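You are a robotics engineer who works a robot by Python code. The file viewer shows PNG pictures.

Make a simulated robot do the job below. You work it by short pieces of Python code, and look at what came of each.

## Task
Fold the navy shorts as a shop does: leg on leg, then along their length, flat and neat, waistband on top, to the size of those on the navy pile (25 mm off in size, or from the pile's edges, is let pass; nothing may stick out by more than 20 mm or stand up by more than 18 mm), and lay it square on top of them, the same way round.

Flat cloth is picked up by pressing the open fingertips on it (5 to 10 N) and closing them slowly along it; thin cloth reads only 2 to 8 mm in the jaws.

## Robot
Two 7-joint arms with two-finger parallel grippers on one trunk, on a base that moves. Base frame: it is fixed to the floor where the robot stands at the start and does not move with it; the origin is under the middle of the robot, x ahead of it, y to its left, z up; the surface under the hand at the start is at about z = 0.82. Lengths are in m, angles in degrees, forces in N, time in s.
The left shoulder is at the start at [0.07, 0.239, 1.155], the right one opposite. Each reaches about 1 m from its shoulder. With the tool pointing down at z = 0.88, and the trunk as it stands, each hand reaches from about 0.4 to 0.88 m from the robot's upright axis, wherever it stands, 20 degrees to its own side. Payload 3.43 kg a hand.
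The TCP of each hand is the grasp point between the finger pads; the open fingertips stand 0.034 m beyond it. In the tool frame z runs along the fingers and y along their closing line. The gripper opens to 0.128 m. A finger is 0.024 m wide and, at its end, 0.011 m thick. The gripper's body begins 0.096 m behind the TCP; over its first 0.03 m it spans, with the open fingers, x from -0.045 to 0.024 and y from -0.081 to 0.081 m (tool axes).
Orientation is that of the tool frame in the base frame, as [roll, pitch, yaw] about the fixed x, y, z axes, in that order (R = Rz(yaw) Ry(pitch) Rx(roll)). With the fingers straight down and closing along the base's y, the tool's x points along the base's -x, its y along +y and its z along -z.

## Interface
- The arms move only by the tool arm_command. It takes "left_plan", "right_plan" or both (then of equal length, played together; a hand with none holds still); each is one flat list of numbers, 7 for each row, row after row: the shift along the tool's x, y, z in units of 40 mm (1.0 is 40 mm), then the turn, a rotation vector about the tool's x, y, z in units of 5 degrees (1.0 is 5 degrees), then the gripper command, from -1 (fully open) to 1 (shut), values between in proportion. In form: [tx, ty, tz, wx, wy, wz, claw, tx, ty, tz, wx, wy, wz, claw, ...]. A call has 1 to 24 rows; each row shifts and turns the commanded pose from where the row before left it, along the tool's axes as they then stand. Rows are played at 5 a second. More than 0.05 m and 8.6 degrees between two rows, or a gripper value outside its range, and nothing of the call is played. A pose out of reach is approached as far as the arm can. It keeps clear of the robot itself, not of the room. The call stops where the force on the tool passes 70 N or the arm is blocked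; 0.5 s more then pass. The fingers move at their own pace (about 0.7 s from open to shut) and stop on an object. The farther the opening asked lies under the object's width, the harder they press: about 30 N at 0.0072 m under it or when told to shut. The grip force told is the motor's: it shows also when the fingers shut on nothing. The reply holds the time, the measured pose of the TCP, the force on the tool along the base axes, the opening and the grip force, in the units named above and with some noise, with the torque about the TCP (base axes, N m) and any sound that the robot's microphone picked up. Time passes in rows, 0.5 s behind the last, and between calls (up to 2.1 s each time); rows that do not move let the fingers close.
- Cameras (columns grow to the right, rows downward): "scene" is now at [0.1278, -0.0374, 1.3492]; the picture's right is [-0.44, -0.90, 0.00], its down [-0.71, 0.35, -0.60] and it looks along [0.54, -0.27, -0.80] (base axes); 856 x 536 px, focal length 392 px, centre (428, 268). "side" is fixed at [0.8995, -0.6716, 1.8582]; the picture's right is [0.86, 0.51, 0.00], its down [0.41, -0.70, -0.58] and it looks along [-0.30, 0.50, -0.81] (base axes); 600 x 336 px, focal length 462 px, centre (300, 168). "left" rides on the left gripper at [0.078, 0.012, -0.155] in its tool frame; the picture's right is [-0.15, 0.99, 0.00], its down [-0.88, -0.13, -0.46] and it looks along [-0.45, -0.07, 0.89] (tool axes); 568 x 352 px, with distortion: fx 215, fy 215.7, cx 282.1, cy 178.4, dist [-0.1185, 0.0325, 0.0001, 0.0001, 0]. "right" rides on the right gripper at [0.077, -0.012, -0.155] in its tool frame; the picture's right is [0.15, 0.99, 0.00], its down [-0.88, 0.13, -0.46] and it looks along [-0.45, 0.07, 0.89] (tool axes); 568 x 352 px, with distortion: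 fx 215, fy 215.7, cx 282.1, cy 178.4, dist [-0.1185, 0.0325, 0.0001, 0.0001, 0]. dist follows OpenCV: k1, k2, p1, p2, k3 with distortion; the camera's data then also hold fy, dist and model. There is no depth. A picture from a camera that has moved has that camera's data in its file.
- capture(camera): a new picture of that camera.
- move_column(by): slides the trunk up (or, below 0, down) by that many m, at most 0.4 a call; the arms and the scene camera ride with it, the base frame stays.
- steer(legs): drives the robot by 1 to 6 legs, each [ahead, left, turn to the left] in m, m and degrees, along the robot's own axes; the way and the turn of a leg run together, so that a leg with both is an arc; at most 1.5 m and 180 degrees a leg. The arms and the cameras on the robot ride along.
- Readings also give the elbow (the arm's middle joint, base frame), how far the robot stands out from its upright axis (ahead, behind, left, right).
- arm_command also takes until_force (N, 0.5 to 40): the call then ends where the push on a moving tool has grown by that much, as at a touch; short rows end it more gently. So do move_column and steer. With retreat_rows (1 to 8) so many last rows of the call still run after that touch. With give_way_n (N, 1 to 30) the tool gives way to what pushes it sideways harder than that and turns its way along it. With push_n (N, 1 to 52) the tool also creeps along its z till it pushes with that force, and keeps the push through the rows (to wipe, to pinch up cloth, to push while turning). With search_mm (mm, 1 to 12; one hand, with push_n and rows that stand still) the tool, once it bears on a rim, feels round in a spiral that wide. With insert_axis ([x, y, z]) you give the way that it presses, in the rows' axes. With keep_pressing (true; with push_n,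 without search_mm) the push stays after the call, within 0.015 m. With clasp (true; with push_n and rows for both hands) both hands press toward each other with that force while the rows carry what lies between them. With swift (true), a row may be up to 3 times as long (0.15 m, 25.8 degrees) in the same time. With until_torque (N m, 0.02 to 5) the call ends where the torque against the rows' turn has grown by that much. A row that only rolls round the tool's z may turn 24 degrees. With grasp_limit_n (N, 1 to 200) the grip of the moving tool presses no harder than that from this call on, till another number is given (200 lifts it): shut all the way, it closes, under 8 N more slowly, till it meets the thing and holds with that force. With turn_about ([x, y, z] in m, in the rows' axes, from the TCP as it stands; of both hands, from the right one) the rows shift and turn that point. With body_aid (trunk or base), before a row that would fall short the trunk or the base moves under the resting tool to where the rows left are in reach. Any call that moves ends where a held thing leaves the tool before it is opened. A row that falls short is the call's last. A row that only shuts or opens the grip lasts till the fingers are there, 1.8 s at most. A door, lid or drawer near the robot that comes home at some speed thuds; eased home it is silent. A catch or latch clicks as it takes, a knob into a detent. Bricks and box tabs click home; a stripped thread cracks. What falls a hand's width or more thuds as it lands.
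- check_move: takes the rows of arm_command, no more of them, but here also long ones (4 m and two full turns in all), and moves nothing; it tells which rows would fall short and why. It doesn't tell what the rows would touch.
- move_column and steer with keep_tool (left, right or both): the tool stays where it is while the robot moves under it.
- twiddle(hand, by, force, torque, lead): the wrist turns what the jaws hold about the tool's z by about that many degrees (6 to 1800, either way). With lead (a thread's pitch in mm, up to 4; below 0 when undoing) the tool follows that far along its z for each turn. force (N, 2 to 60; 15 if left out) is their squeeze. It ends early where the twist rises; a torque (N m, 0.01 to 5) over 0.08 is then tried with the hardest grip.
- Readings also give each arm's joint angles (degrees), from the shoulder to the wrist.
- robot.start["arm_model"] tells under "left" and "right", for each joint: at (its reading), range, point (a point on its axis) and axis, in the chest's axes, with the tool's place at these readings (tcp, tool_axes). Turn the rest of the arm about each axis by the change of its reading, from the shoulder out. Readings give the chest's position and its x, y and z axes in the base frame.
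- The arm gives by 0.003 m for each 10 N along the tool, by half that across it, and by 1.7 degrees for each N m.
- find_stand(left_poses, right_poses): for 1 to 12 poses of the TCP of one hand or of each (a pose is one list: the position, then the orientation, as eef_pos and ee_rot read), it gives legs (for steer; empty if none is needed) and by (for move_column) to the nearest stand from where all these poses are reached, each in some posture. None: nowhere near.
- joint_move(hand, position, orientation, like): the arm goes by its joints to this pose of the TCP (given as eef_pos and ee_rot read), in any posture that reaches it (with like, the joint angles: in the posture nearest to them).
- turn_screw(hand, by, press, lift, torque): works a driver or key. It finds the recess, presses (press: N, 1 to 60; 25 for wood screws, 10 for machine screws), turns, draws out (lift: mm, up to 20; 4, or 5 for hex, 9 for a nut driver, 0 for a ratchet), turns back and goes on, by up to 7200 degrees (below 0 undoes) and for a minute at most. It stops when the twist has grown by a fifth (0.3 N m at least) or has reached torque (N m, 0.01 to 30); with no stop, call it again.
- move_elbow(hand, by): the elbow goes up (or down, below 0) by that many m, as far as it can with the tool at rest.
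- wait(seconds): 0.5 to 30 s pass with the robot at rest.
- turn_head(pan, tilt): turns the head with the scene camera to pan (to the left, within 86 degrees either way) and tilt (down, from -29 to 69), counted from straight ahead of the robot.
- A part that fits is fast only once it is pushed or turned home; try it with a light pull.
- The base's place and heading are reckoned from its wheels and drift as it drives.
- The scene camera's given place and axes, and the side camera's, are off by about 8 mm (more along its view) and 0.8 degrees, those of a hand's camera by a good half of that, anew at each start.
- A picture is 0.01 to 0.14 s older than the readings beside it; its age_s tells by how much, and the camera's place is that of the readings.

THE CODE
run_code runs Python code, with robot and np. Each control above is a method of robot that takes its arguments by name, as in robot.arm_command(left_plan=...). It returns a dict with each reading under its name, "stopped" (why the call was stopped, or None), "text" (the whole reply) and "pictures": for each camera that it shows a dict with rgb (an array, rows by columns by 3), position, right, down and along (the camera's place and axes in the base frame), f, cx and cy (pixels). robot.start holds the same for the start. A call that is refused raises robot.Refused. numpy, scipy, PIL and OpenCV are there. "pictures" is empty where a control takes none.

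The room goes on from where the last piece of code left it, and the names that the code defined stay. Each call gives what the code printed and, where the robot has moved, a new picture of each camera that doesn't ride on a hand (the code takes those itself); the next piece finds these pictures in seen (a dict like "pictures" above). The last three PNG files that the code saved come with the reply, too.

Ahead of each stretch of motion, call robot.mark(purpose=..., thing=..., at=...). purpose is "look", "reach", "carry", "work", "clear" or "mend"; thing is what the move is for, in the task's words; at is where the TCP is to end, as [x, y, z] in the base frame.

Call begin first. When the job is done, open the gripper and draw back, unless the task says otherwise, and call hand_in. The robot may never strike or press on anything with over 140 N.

Request:
begin()

```text
The code runs in /workdir/runs/start0.
time_s: 0.0
left_eef_pos: [0.7168, 0.091, 1.1243]
left_ee_rot: [179.9, -0.1, 180.0]
left_force: [0.0, 0.0, 0.0]
left_moment: [0.0, 0.0, 0.0]
left_opening: 0.128
left_grip_force: 0.1
left_joint angles: [109.0, 14.8, -92.2, 62.2, -75.0, 100.7, -131.6]
left_elbow: [0.47, 0.318, 1.292]
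right_eef_pos: [0.4512, -0.3297, 1.0831]
right_ee_rot: [179.9, 0.0, 179.9]
right_force: [0.0, 0.0, 0.0]
right_moment: [0.0, 0.0, 0.0]
right_opening: 0.128
right_grip_force: 0.1
right_joint angles: [-25.3, 128.5, 34.9, 124.7, -59.2, 73.8, -129.7]
right_elbow: [0.214, -0.563, 1.399]
trunk travel left (down, up): [-0.636, 0.304]
robot x, y, heading: [-0.0028, 0.0021, -0.0]
stands out: [0.77, 0.3, 0.39, 0.65]
chest position: [0.0046, -0.0013, 1.155]
chest axes: [[1.0, 0.0, -0.004], [0.0, 1.0, 0.0011], [0.004, -0.0011, 1.0]]
head pan, tilt: [-26.3, 52.7]
at 0 s; pictures: scene, side
```

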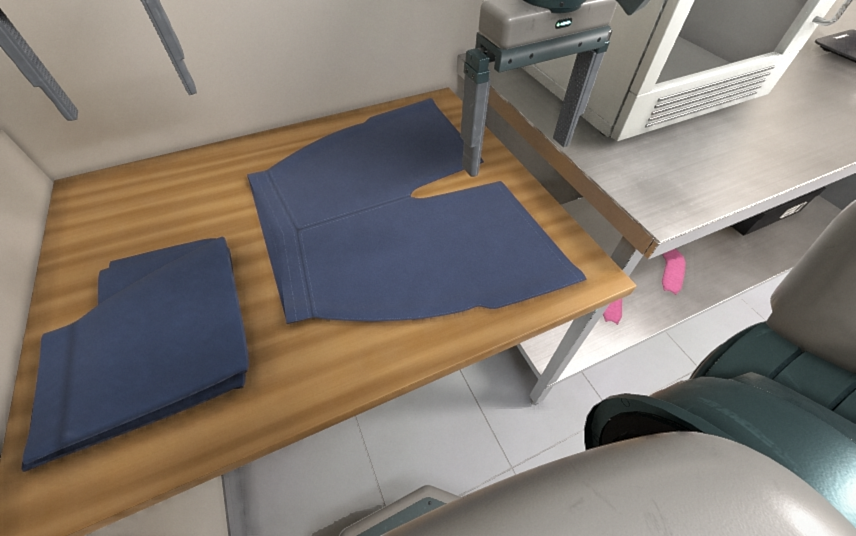

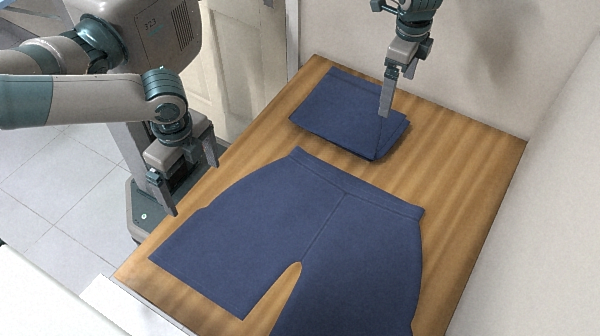

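```python
import numpy as np, cv2
from PIL import Image
print(robot.start.keys())
P={}
for c in ['scene','side','left','right']:
    r=robot.capture(camera=c)
    p=r['pictures'][c]; P[c]=p
    print(c,{k:v for k,v in p.items() if k!='rgb'})
def save(img,name,s=1):
    im=Image.fromarray(img)
    if s!=1: im=im.resize((int(im.width*s),int(im.height*s)),Image.LANCZOS)
    im.save(name)
save(P['scene']['rgb'],'scene.png',2)
save(P['left']['rgb'],'left.png',2)
save(P['right']['rgb'],'right.png',2)
print(robot.start['arm_model'])
```

```text
dict_keys(['stopped', 'text', 'time_s', 'left_eef_pos', 'left_ee_rot', 'left_force', 'left_moment', 'left_opening', 'left_grip_force', 'left_joint angles', 'left_elbow', 'right_eef_pos', 'right_ee_rot', 'right_force', 'right_moment', 'right_opening', 'right_grip_force', 'right_joint angles', 'right_elbow', 'trunk travel left (down, up)', 'robot x, y, heading', 'stands out', 'chest position', 'chest axes', 'head pan, tilt', 'pictures', 'arm_model'])
scene {'position': array([ 0.1278, -0.0374,  1.3492]), 'right': array([-4.437e-01, -8.962e-01,  8.000e-04]), 'down': array([-0.7149,  0.3534, -0.6034]), 'along': array([ 0.5404, -0.2683, -0.7975]), 'f': 392.0, 'cx': 428.0, 'cy': 268.0, 'age_s': 0.02}
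side {'position': array([ 0.8995, -0.6716,  1.8582]), 'right': array([0.8595, 0.5111, 0.    ]), 'down': array([ 0.415 , -0.698 , -0.5835]), 'along': array([-0.2982,  0.5016, -0.8121]), 'f': 461.6, 'cx': 300.0, 'cy': 168.0, 'age_s': 0.124}
left {'position': array([0.6392, 0.1028, 1.2796]), 'right': array([0.1462, 0.9892, 0.0015]), 'down': array([ 0.8811, -0.1309,  0.4545]), 'along': array([ 0.4498, -0.0652, -0.8908]), 'f': 215.0, 'cx': 282.1, 'cy': 178.4, 'fy': 215.7, 'dist': array([-1.185e-01,  3.250e-02,  1.000e-04,  1.000e-04,  0.000e+00]), 'model': 'radial', 'age_s': 0.037}
right {'position': array([ 0.3745, -0.3418,  1.238 ]), 'right': array([-0.1455,  0.9894,  0.0031]), 'down': array([0.8811, 0.1281, 0.4552]), 'along': array([ 0.45  ,  0.0689, -0.8904]), 'f': 215.0, 'cx': 282.1, 'cy': 178.4, 'fy': 215.7, 'dist': array([-1.185e-01,  3.250e-02,  1.000e-04,  1.000e-04,  0.000e+00]), 'model': 'radial', 'age_s': 0.049}
{'left': {'at': [108.99, 14.84, -92.2, 62.22, -75.0, 100.72, -131.55], 'range': [[-66.0, 170.0], [-23.0, 147.0], [-147.0, 147.0], [2.0, 144.0], [-164.0, 164.0], [-115.0, 115.0], [-172.0, 172.0]], 'point': [[0.0654, 0.1646, 0.0004], [0.0654, 0.2407, 0.0004], [0.1827, 0.2737, 0.0412], [0.4647, 0.3191, 0.1382], [0.5572, 0.262, 0.1672], [0.7061, 0.0938, 0.2111], [0.7065, 0.0937, 0.1561]], 'axis': [[0.0, -1.0, 0.0011], [-0.3292, 0.0011, 0.9443], [-0.9128, -0.2565, -0.3179], [0.3196, 0.0361, -0.9468], [-0.6504, 0.735, -0.1916], [0.7483, 0.6634, 0.0045], [-0.0071, 0.0012, 1.0]], 'slides': [False, False, False, False, False, False, False], 'tcp': [0.7078, 0.0935, -0.0249], 'tool_axes': [[-1.0, -0.0001, -0.0071], [-0.0001, 1.0, -0.0012], [0.0071, -0.0012, -1.0]]}, 'right': {'at': [-25.27, 128.54, 34.87, 124.71, -59.19, 73.78, -129.72], 'range': [[-66.0, 170.0], [-23.0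, 147.0], [-147.0, 147.0], [2.0, 144.0], [-164.0, 164.0], [-115.0, 115.0], [-172.0, 172.0]], 'point': [[0.0654, -0.162, 0.0008], [0.0654, -0.2382, 0.0009], [0.0993, -0.3386, 0.0736], [0.2088, -0.5613, 0.245], [0.2996, -0.4962, 0.2316], [0.4407, -0.3273, 0.1687], [0.4411, -0.3273, 0.1138]], 'axis': [[0.0, -1.0, 0.0011], [-0.906, 0.0005, 0.4232], [0.2637, -0.7815, 0.5654], [-0.2463, 0.5122, 0.8228], [0.6165, 0.7379, -0.2747], [-0.7685, 0.6399, -0.0058], [0.0075, -0.0001, -1.0]], 'slides': [False, False, False, False, False, False, False], 'tcp': [0.4425, -0.3273, -0.0672], 'tool_axes': [[-1.0, 0.0011, -0.0075], [0.0011, 1.0, -0.0001], [0.0075, -0.0001, -1.0]]}}
at 0 s; pictures: scene.png, left.png, right.png
```

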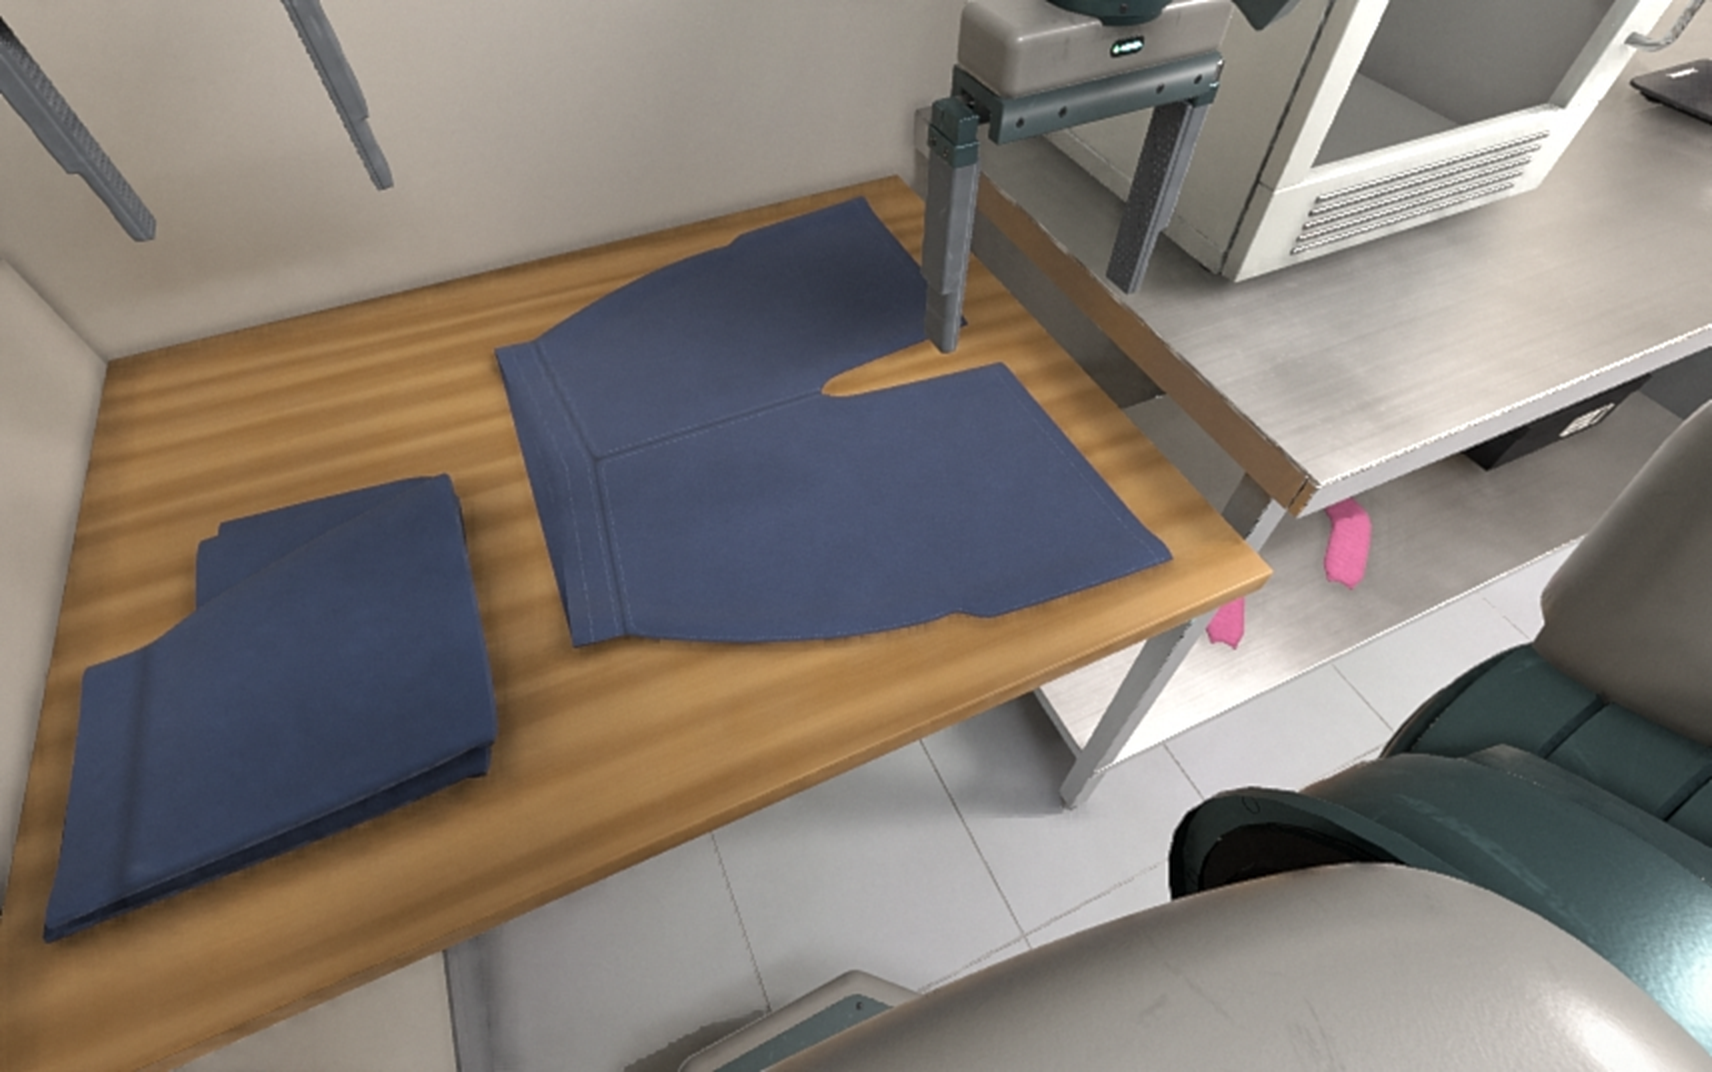

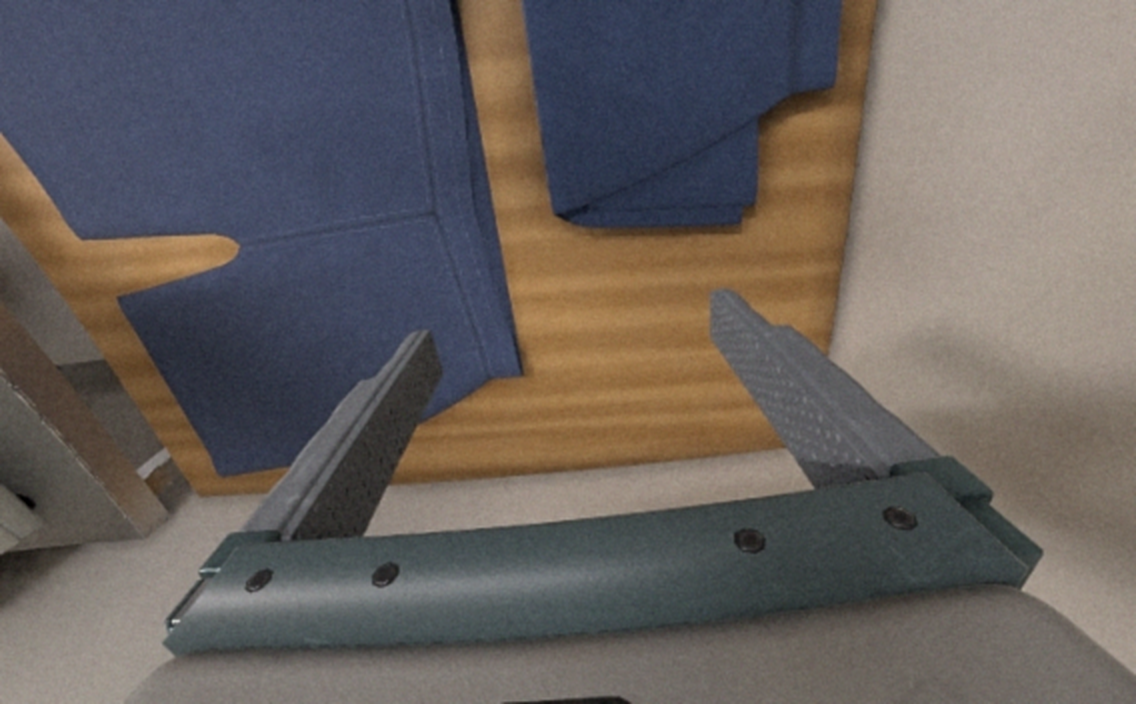

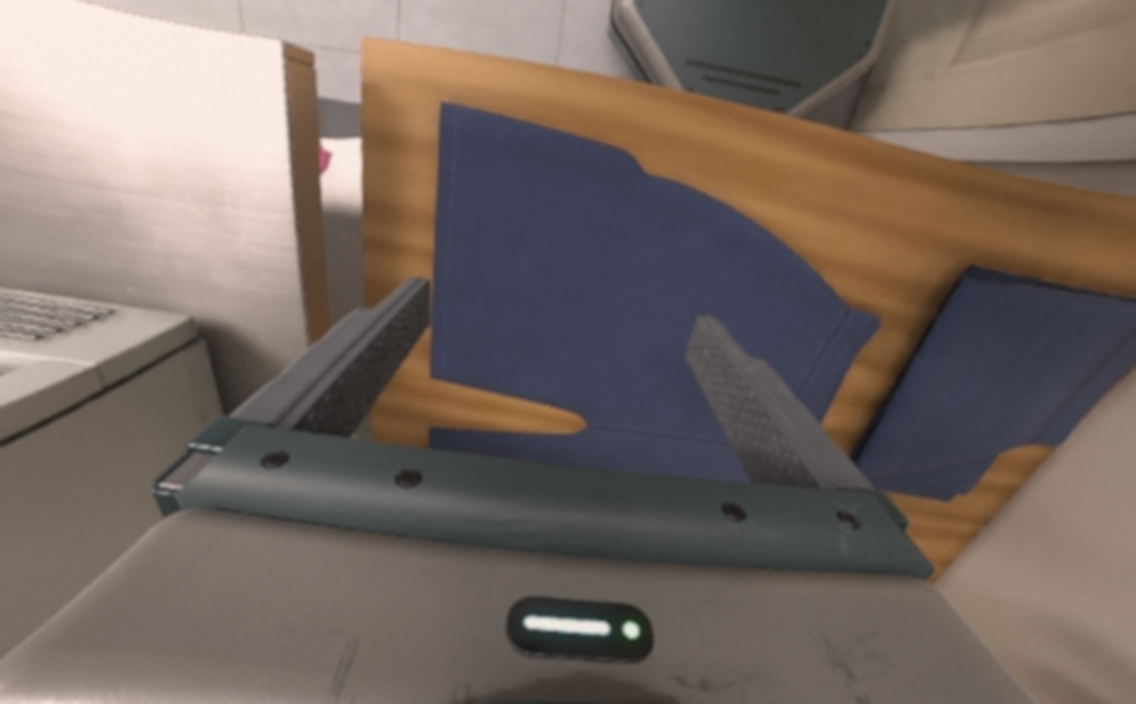

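```python
def proj(p,X):
    X=np.asarray(X,float); d=X-p['position']
    x=d@p['right']; y=d@p['down']; z=d@p['along']
    x=x/z;y=y/z
    if 'dist' in p:
        k1,k2,p1,p2,k3=p['dist']; r2=x*x+y*y
        f=1+k1*r2+k2*r2**2+k3*r2**3
        x,y=x*f+2*p1*x*y+p2*(r2+2*x*x), y*f+p1*(r2+2*y*y)+2*p2*x*y
    u=p['f']*x+p['cx']; v=p.get('fy',p['f'])*y+p['cy']
    u=np.where(z>0,u,-1e4)
    return np.stack([u,v],-1)
def ray(p,u,v):
    x=(u-p['cx'])/p['f']; y=(v-p['cy'])/p.get('fy',p['f'])
    if 'dist' in p:
        K=np.array([[p['f'],0,p['cx']],[0,p['fy'],p['cy']],[0,0,1]])
        x,y=cv2.undistortPointsIter(np.array([[[u,v]]],float),K,np.array(p['dist']),None,None,(3,100,1e-9))[0,0]
    d=x*p['right']+y*p['down']+p['along']
    return d/np.linalg.norm(d)
def onz(p,u,v,z=0.82):
    d=ray(p,u,v); t=(z-p['position'][2])/d[2]; return p['position']+t*d
def tri(obs):
    A=np.zeros((3,3));b=np.zeros(3)
    for p,u,v in obs:
        d=ray(p,u,v);M=np.eye(3)-np.outer(d,d);A+=M;b+=M@p['position']
    X=np.linalg.solve(A,b)
    return X,[np.round(proj(p,X)-[u,v],1) for p,u,v in obs]
def ortho(p,name=None,z=0.82,xr=(0.2,1.1),yr=(-0.65,0.45),s=1200,grid=True,gain=1.0):
    H=int((xr[1]-xr[0])*s);W=int((yr[1]-yr[0])*s)
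    xs=xr[1]-(np.arange(H)+.5)/s; ys=yr[1]-(np.arange(W)+.5)/s
    X,Y=np.meshgrid(xs,ys,indexing='ij')
    uv=proj(p,np.stack([X,Y,np.full_like(X,z)],-1)).astype(np.float32)
    img=cv2.remap(p['rgb'],uv[...,0],uv[...,1],cv2.INTER_CUBIC)
    img=np.clip(img.astype(float)*gain,0,255).astype(np.uint8)
    if grid:
        o=img.copy()
        for x in np.arange(np.ceil(xr[0]*20)/20,xr[1],0.05):
            r=int((xr[1]-x)*s); cv2.line(o,(0,r),(W,r),(255,255,255),1); cv2.putText(img,f'{x:.2f}',(2,r-2),0,0.45,(255,255,0),1);cv2.putText(o,f'{x:.2f}',(2,r-2),0,0.45,(255,255,0),1)
        for y in np.arange(np.ceil(yr[0]*20)/20,yr[1],0.05):
            c=int((yr[1]-y)*s); cv2.line(o,(c,0),(c,H),(255,255,255),1); cv2.putText(img,f'{y:.2f}',(c+2,12),0,0.4,(255,255,0),1);cv2.putText(o,f'{y:.2f}',(c+2,12),0,0.4,(255,255,0),1)
        img=cv2.addWeighted(img,0.75,o,0.25,0)
    if name: Image.fromarray(img).save(name)
    return img
_=ortho(P['scene'],'o_scene.png',gain=1.3);_=ortho(P['side'],'o_side.png',gain=1.3);_=ortho(P['left'],'o_left.png',gain=1.3)
```

```text
at 0 s; pictures: o_scene.png, o_side.png, o_left.png
```

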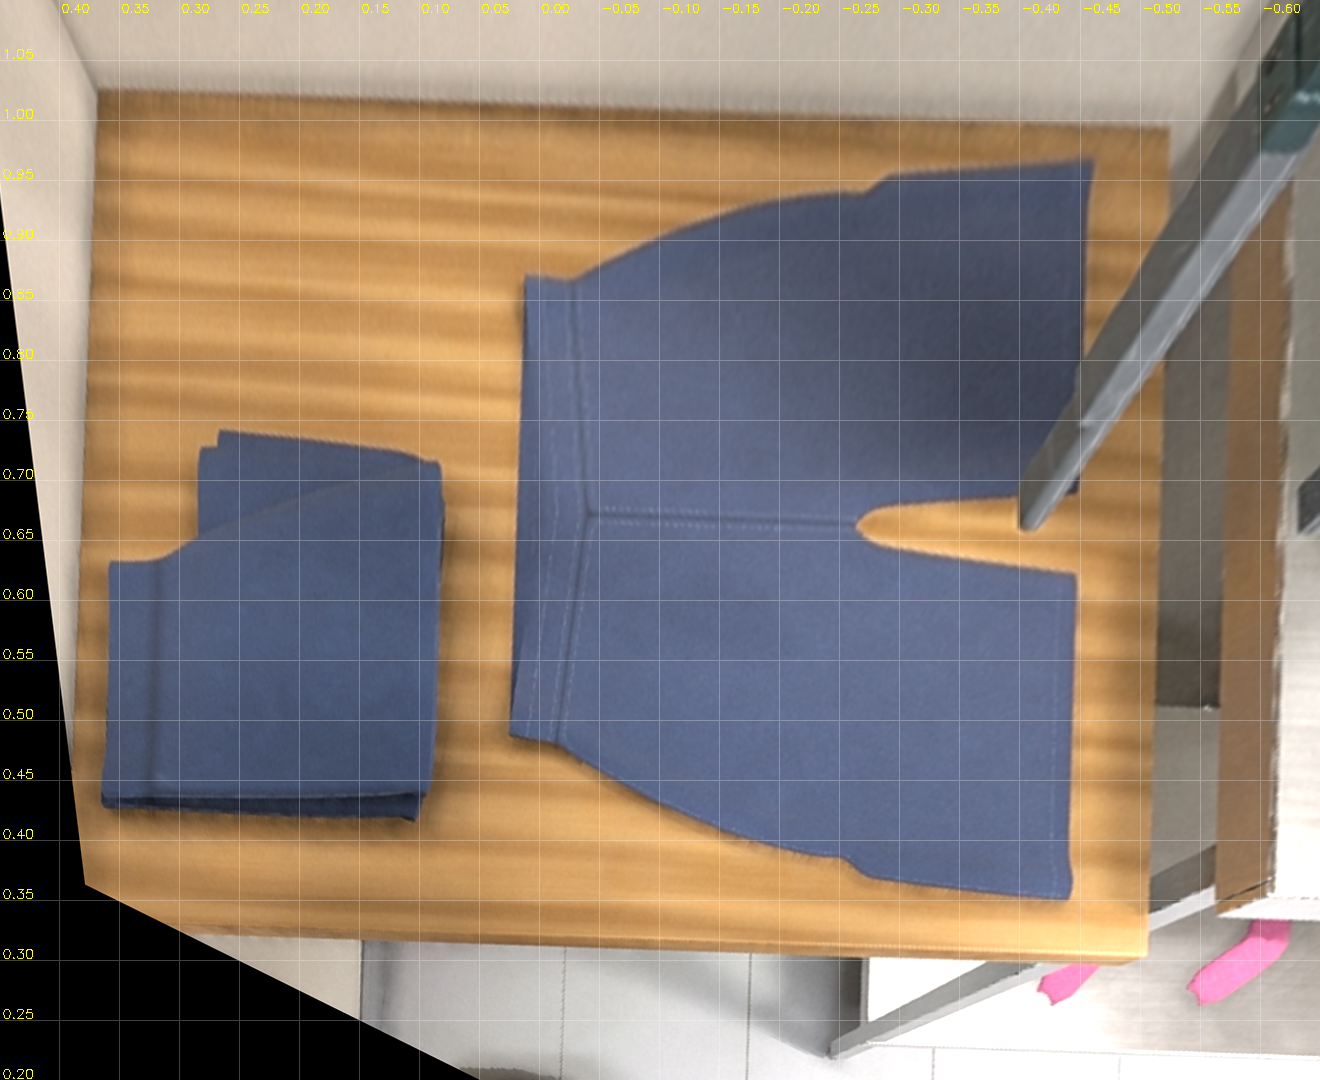

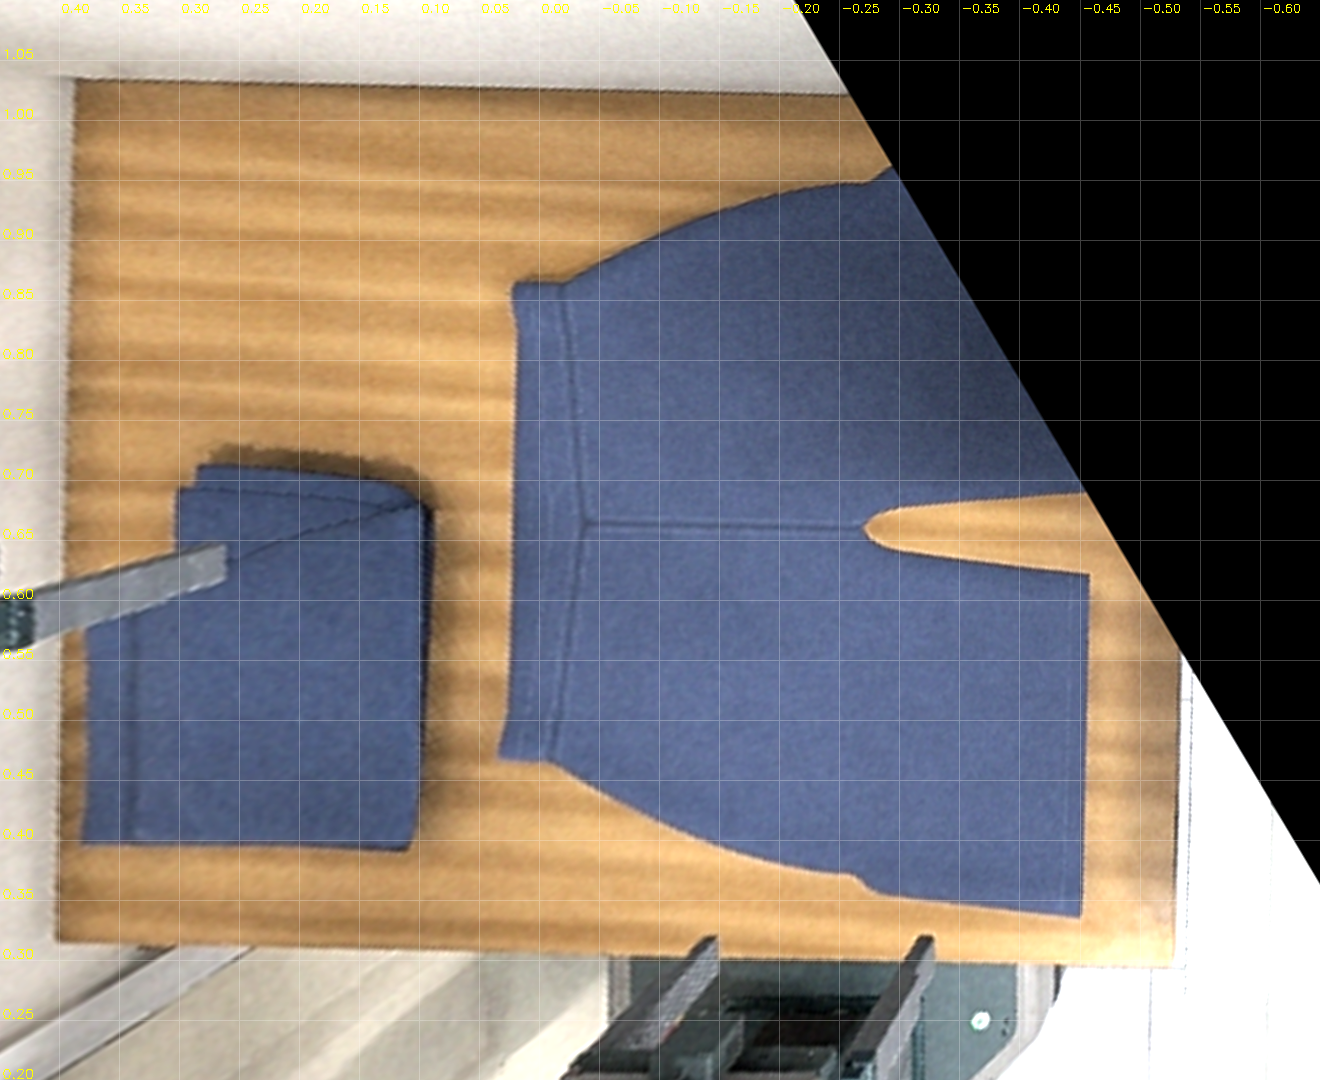

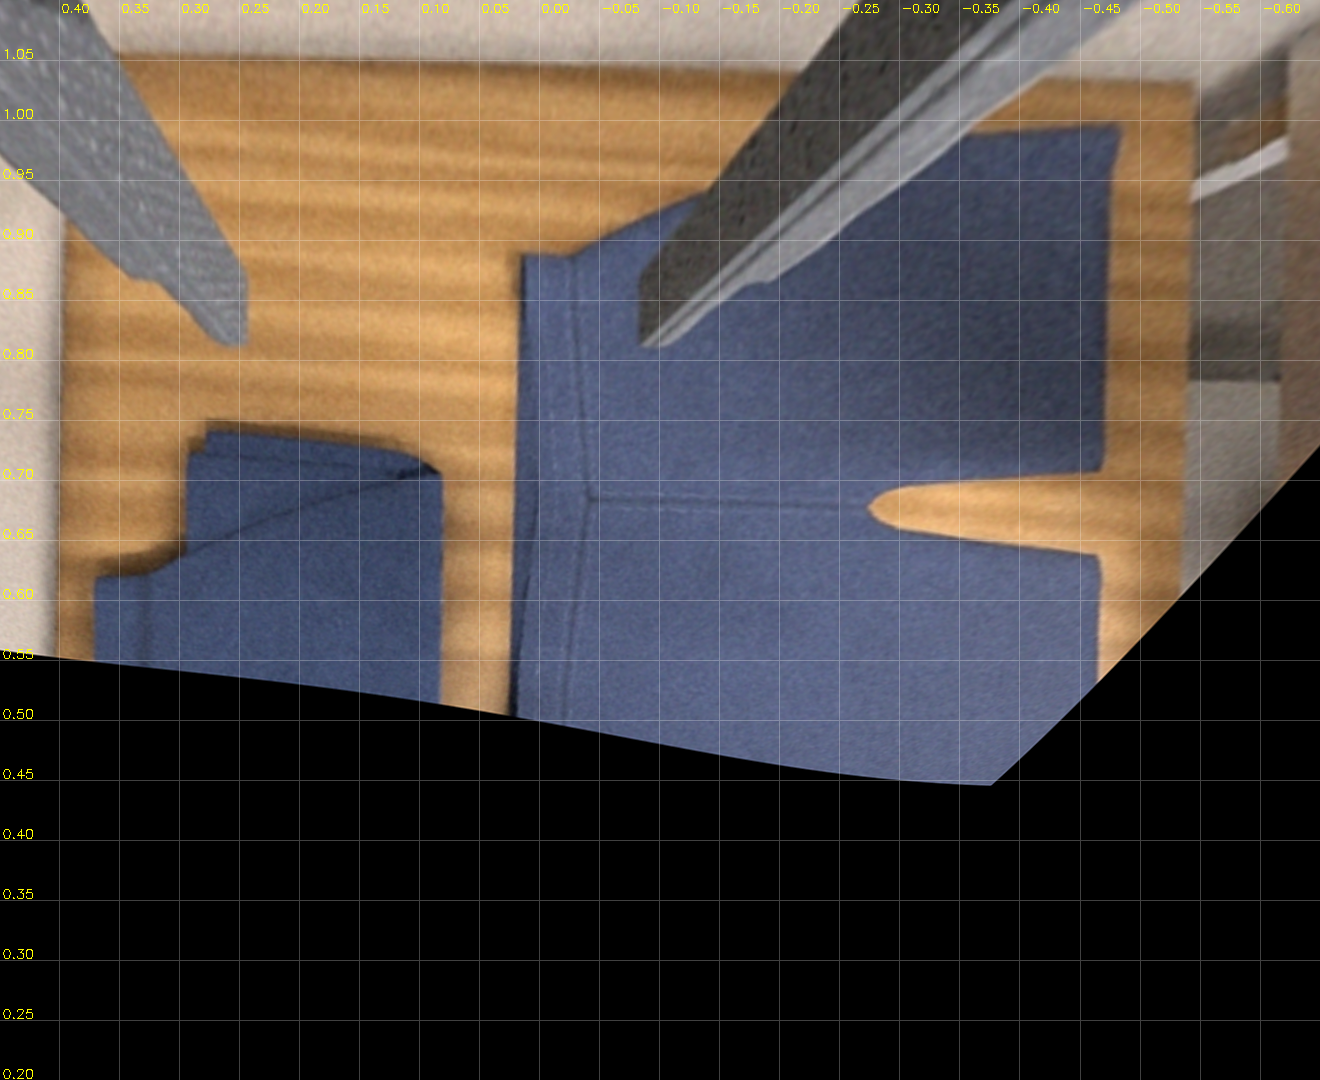

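```python
def avg(c,n=6):
    ims=[]
    for i in range(n):
        p=robot.capture(camera=c)['pictures'][c]; ims.append(p['rgb'].astype(float))
    p=dict(p); p['rgb']=np.clip(np.mean(ims,0),0,255).astype(np.uint8); return p
for c in P: P[c]=avg(c)
P0=dict(P)
def crop(p,box,s,name=None,gamma=0.7,ticks=True):
    x0,y0,x1,y1=box
    im=p['rgb'][y0:y1,x0:x1].astype(float)/255
    im=(im**gamma*255).astype(np.uint8)
    im=cv2.resize(im,None,fx=s,fy=s,interpolation=cv2.INTER_CUBIC)
    if ticks:
        for u in range((x0//20+1)*20,x1,20):
            c=int((u-x0+.5)*s); cv2.line(im,(c,0),(c,8),(255,255,0),1); cv2.putText(im,str(u),(c-12,20),0,0.4,(255,255,0),1)
        for v in range((y0//20+1)*20,y1,20):
            r=int((v-y0+.5)*s); cv2.line(im,(0,r),(8,r),(255,255,0),1); cv2.putText(im,str(v),(10,r+4),0,0.4,(255,255,0),1)
    if name: Image.fromarray(im).save(name)
    return im
_=crop(P['scene'],(0,160,340,490),4,'a.png')
_=crop(P['side'],(260,40,450,240),6,'b.png')
_=crop(P['left'],(190,0,450,200),5,'c.png')
```

```text
at 0 s; pictures: a.png, b.png, c.png
```

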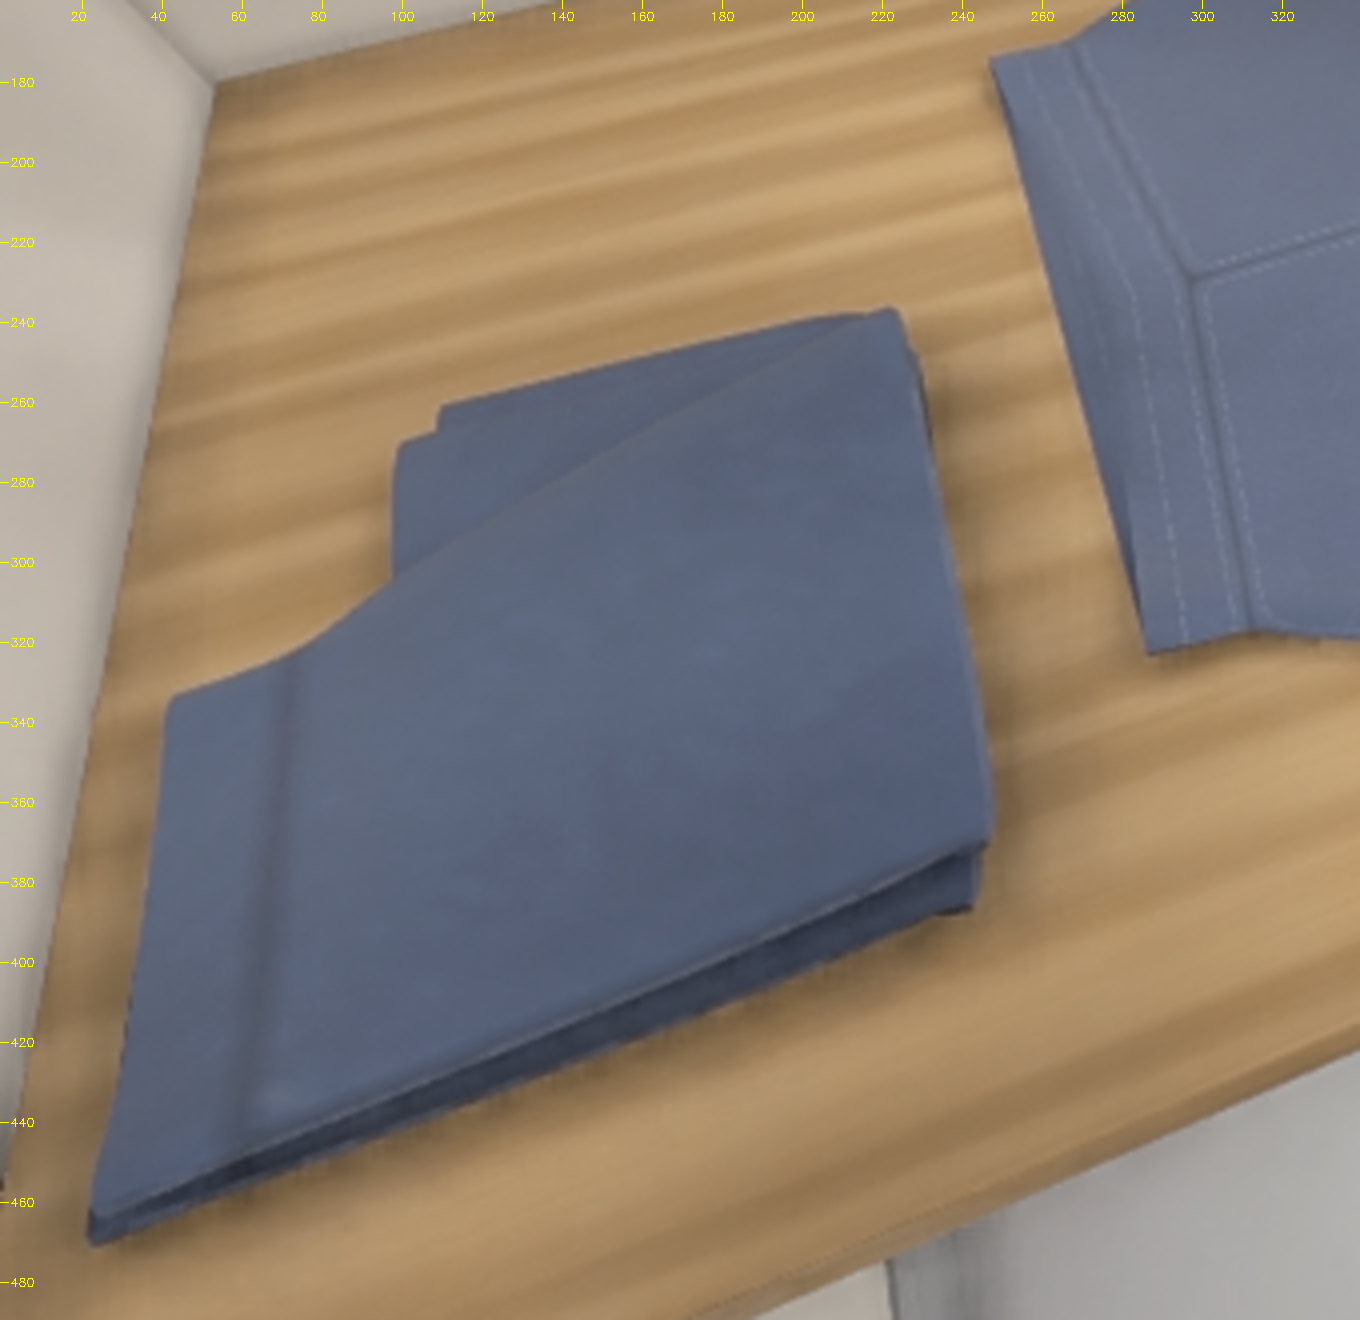

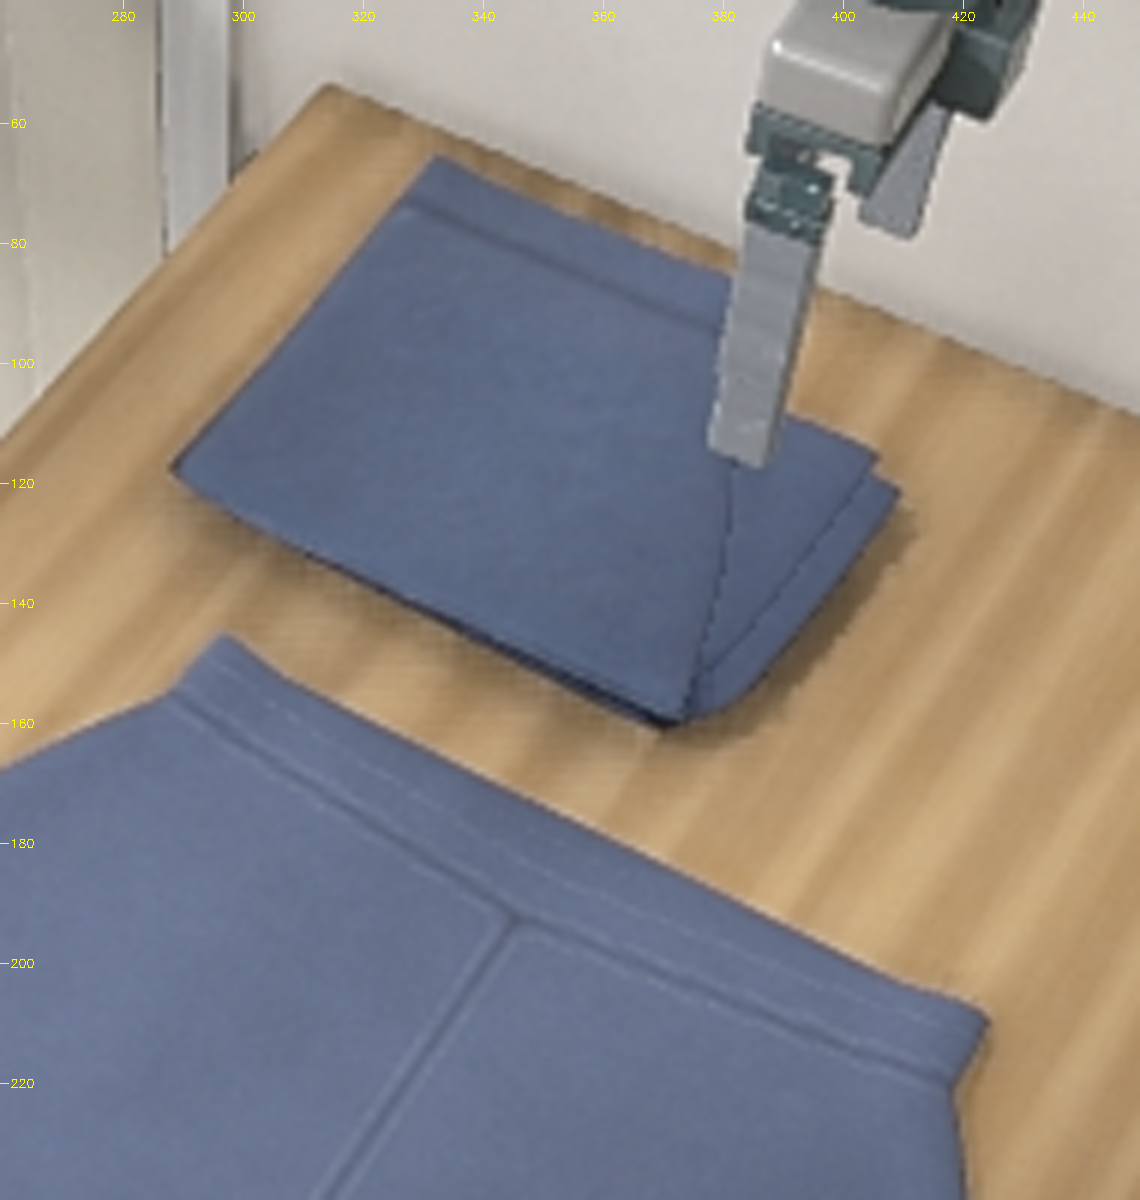

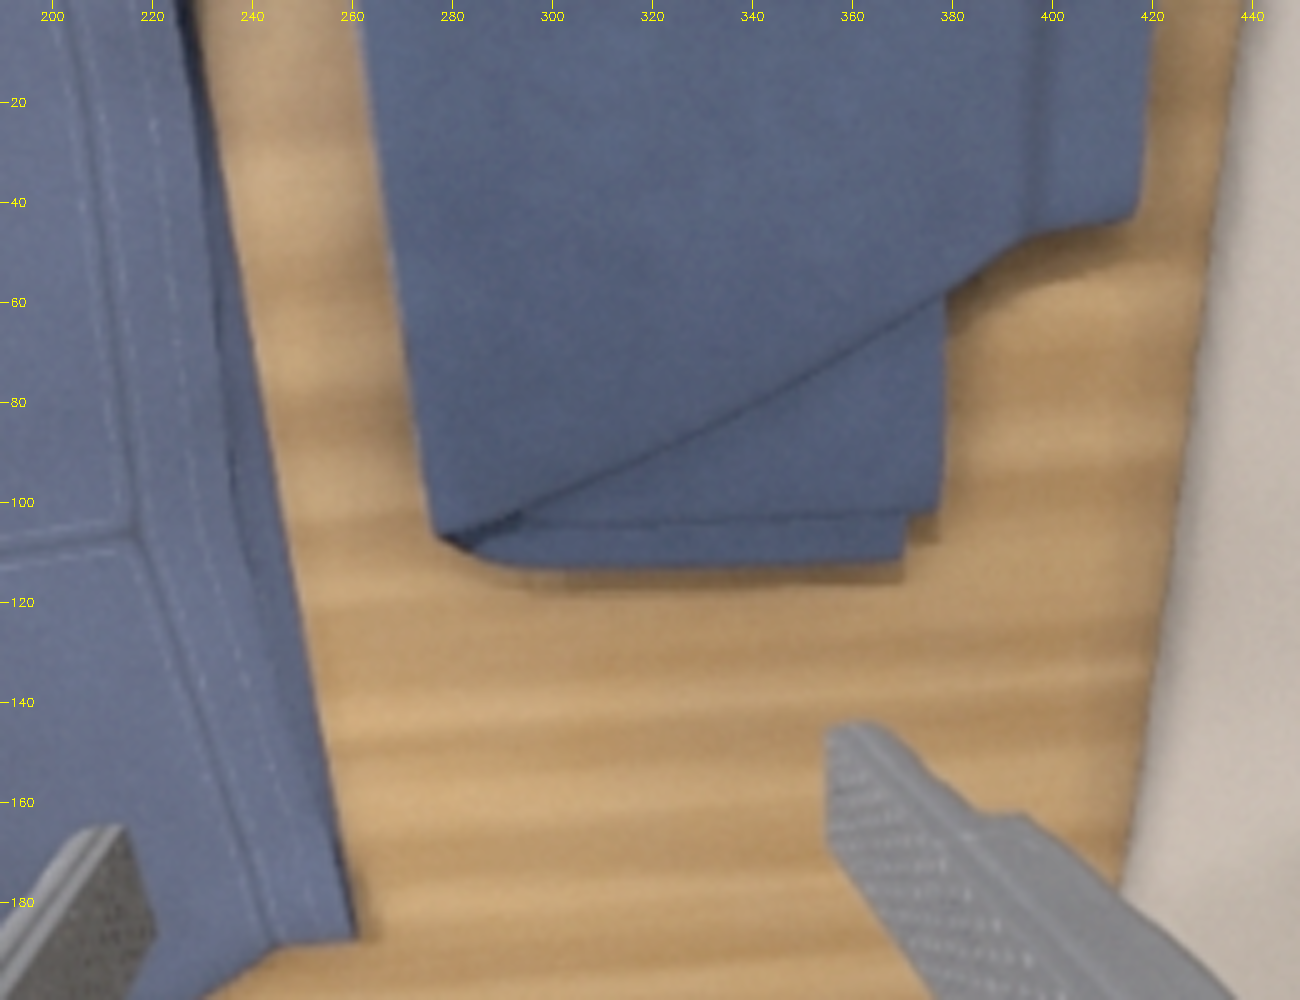

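```python
_=crop(P['scene'],(380,70,660,330),5,'a.png')
_=crop(P['side'],(90,130,330,336),6,'b.png')
_=crop(P['right'],(160,0,568,280),3.5 and 4,'c.png')
```

```text
at 0 s; pictures: a.png, b.png, c.png
```

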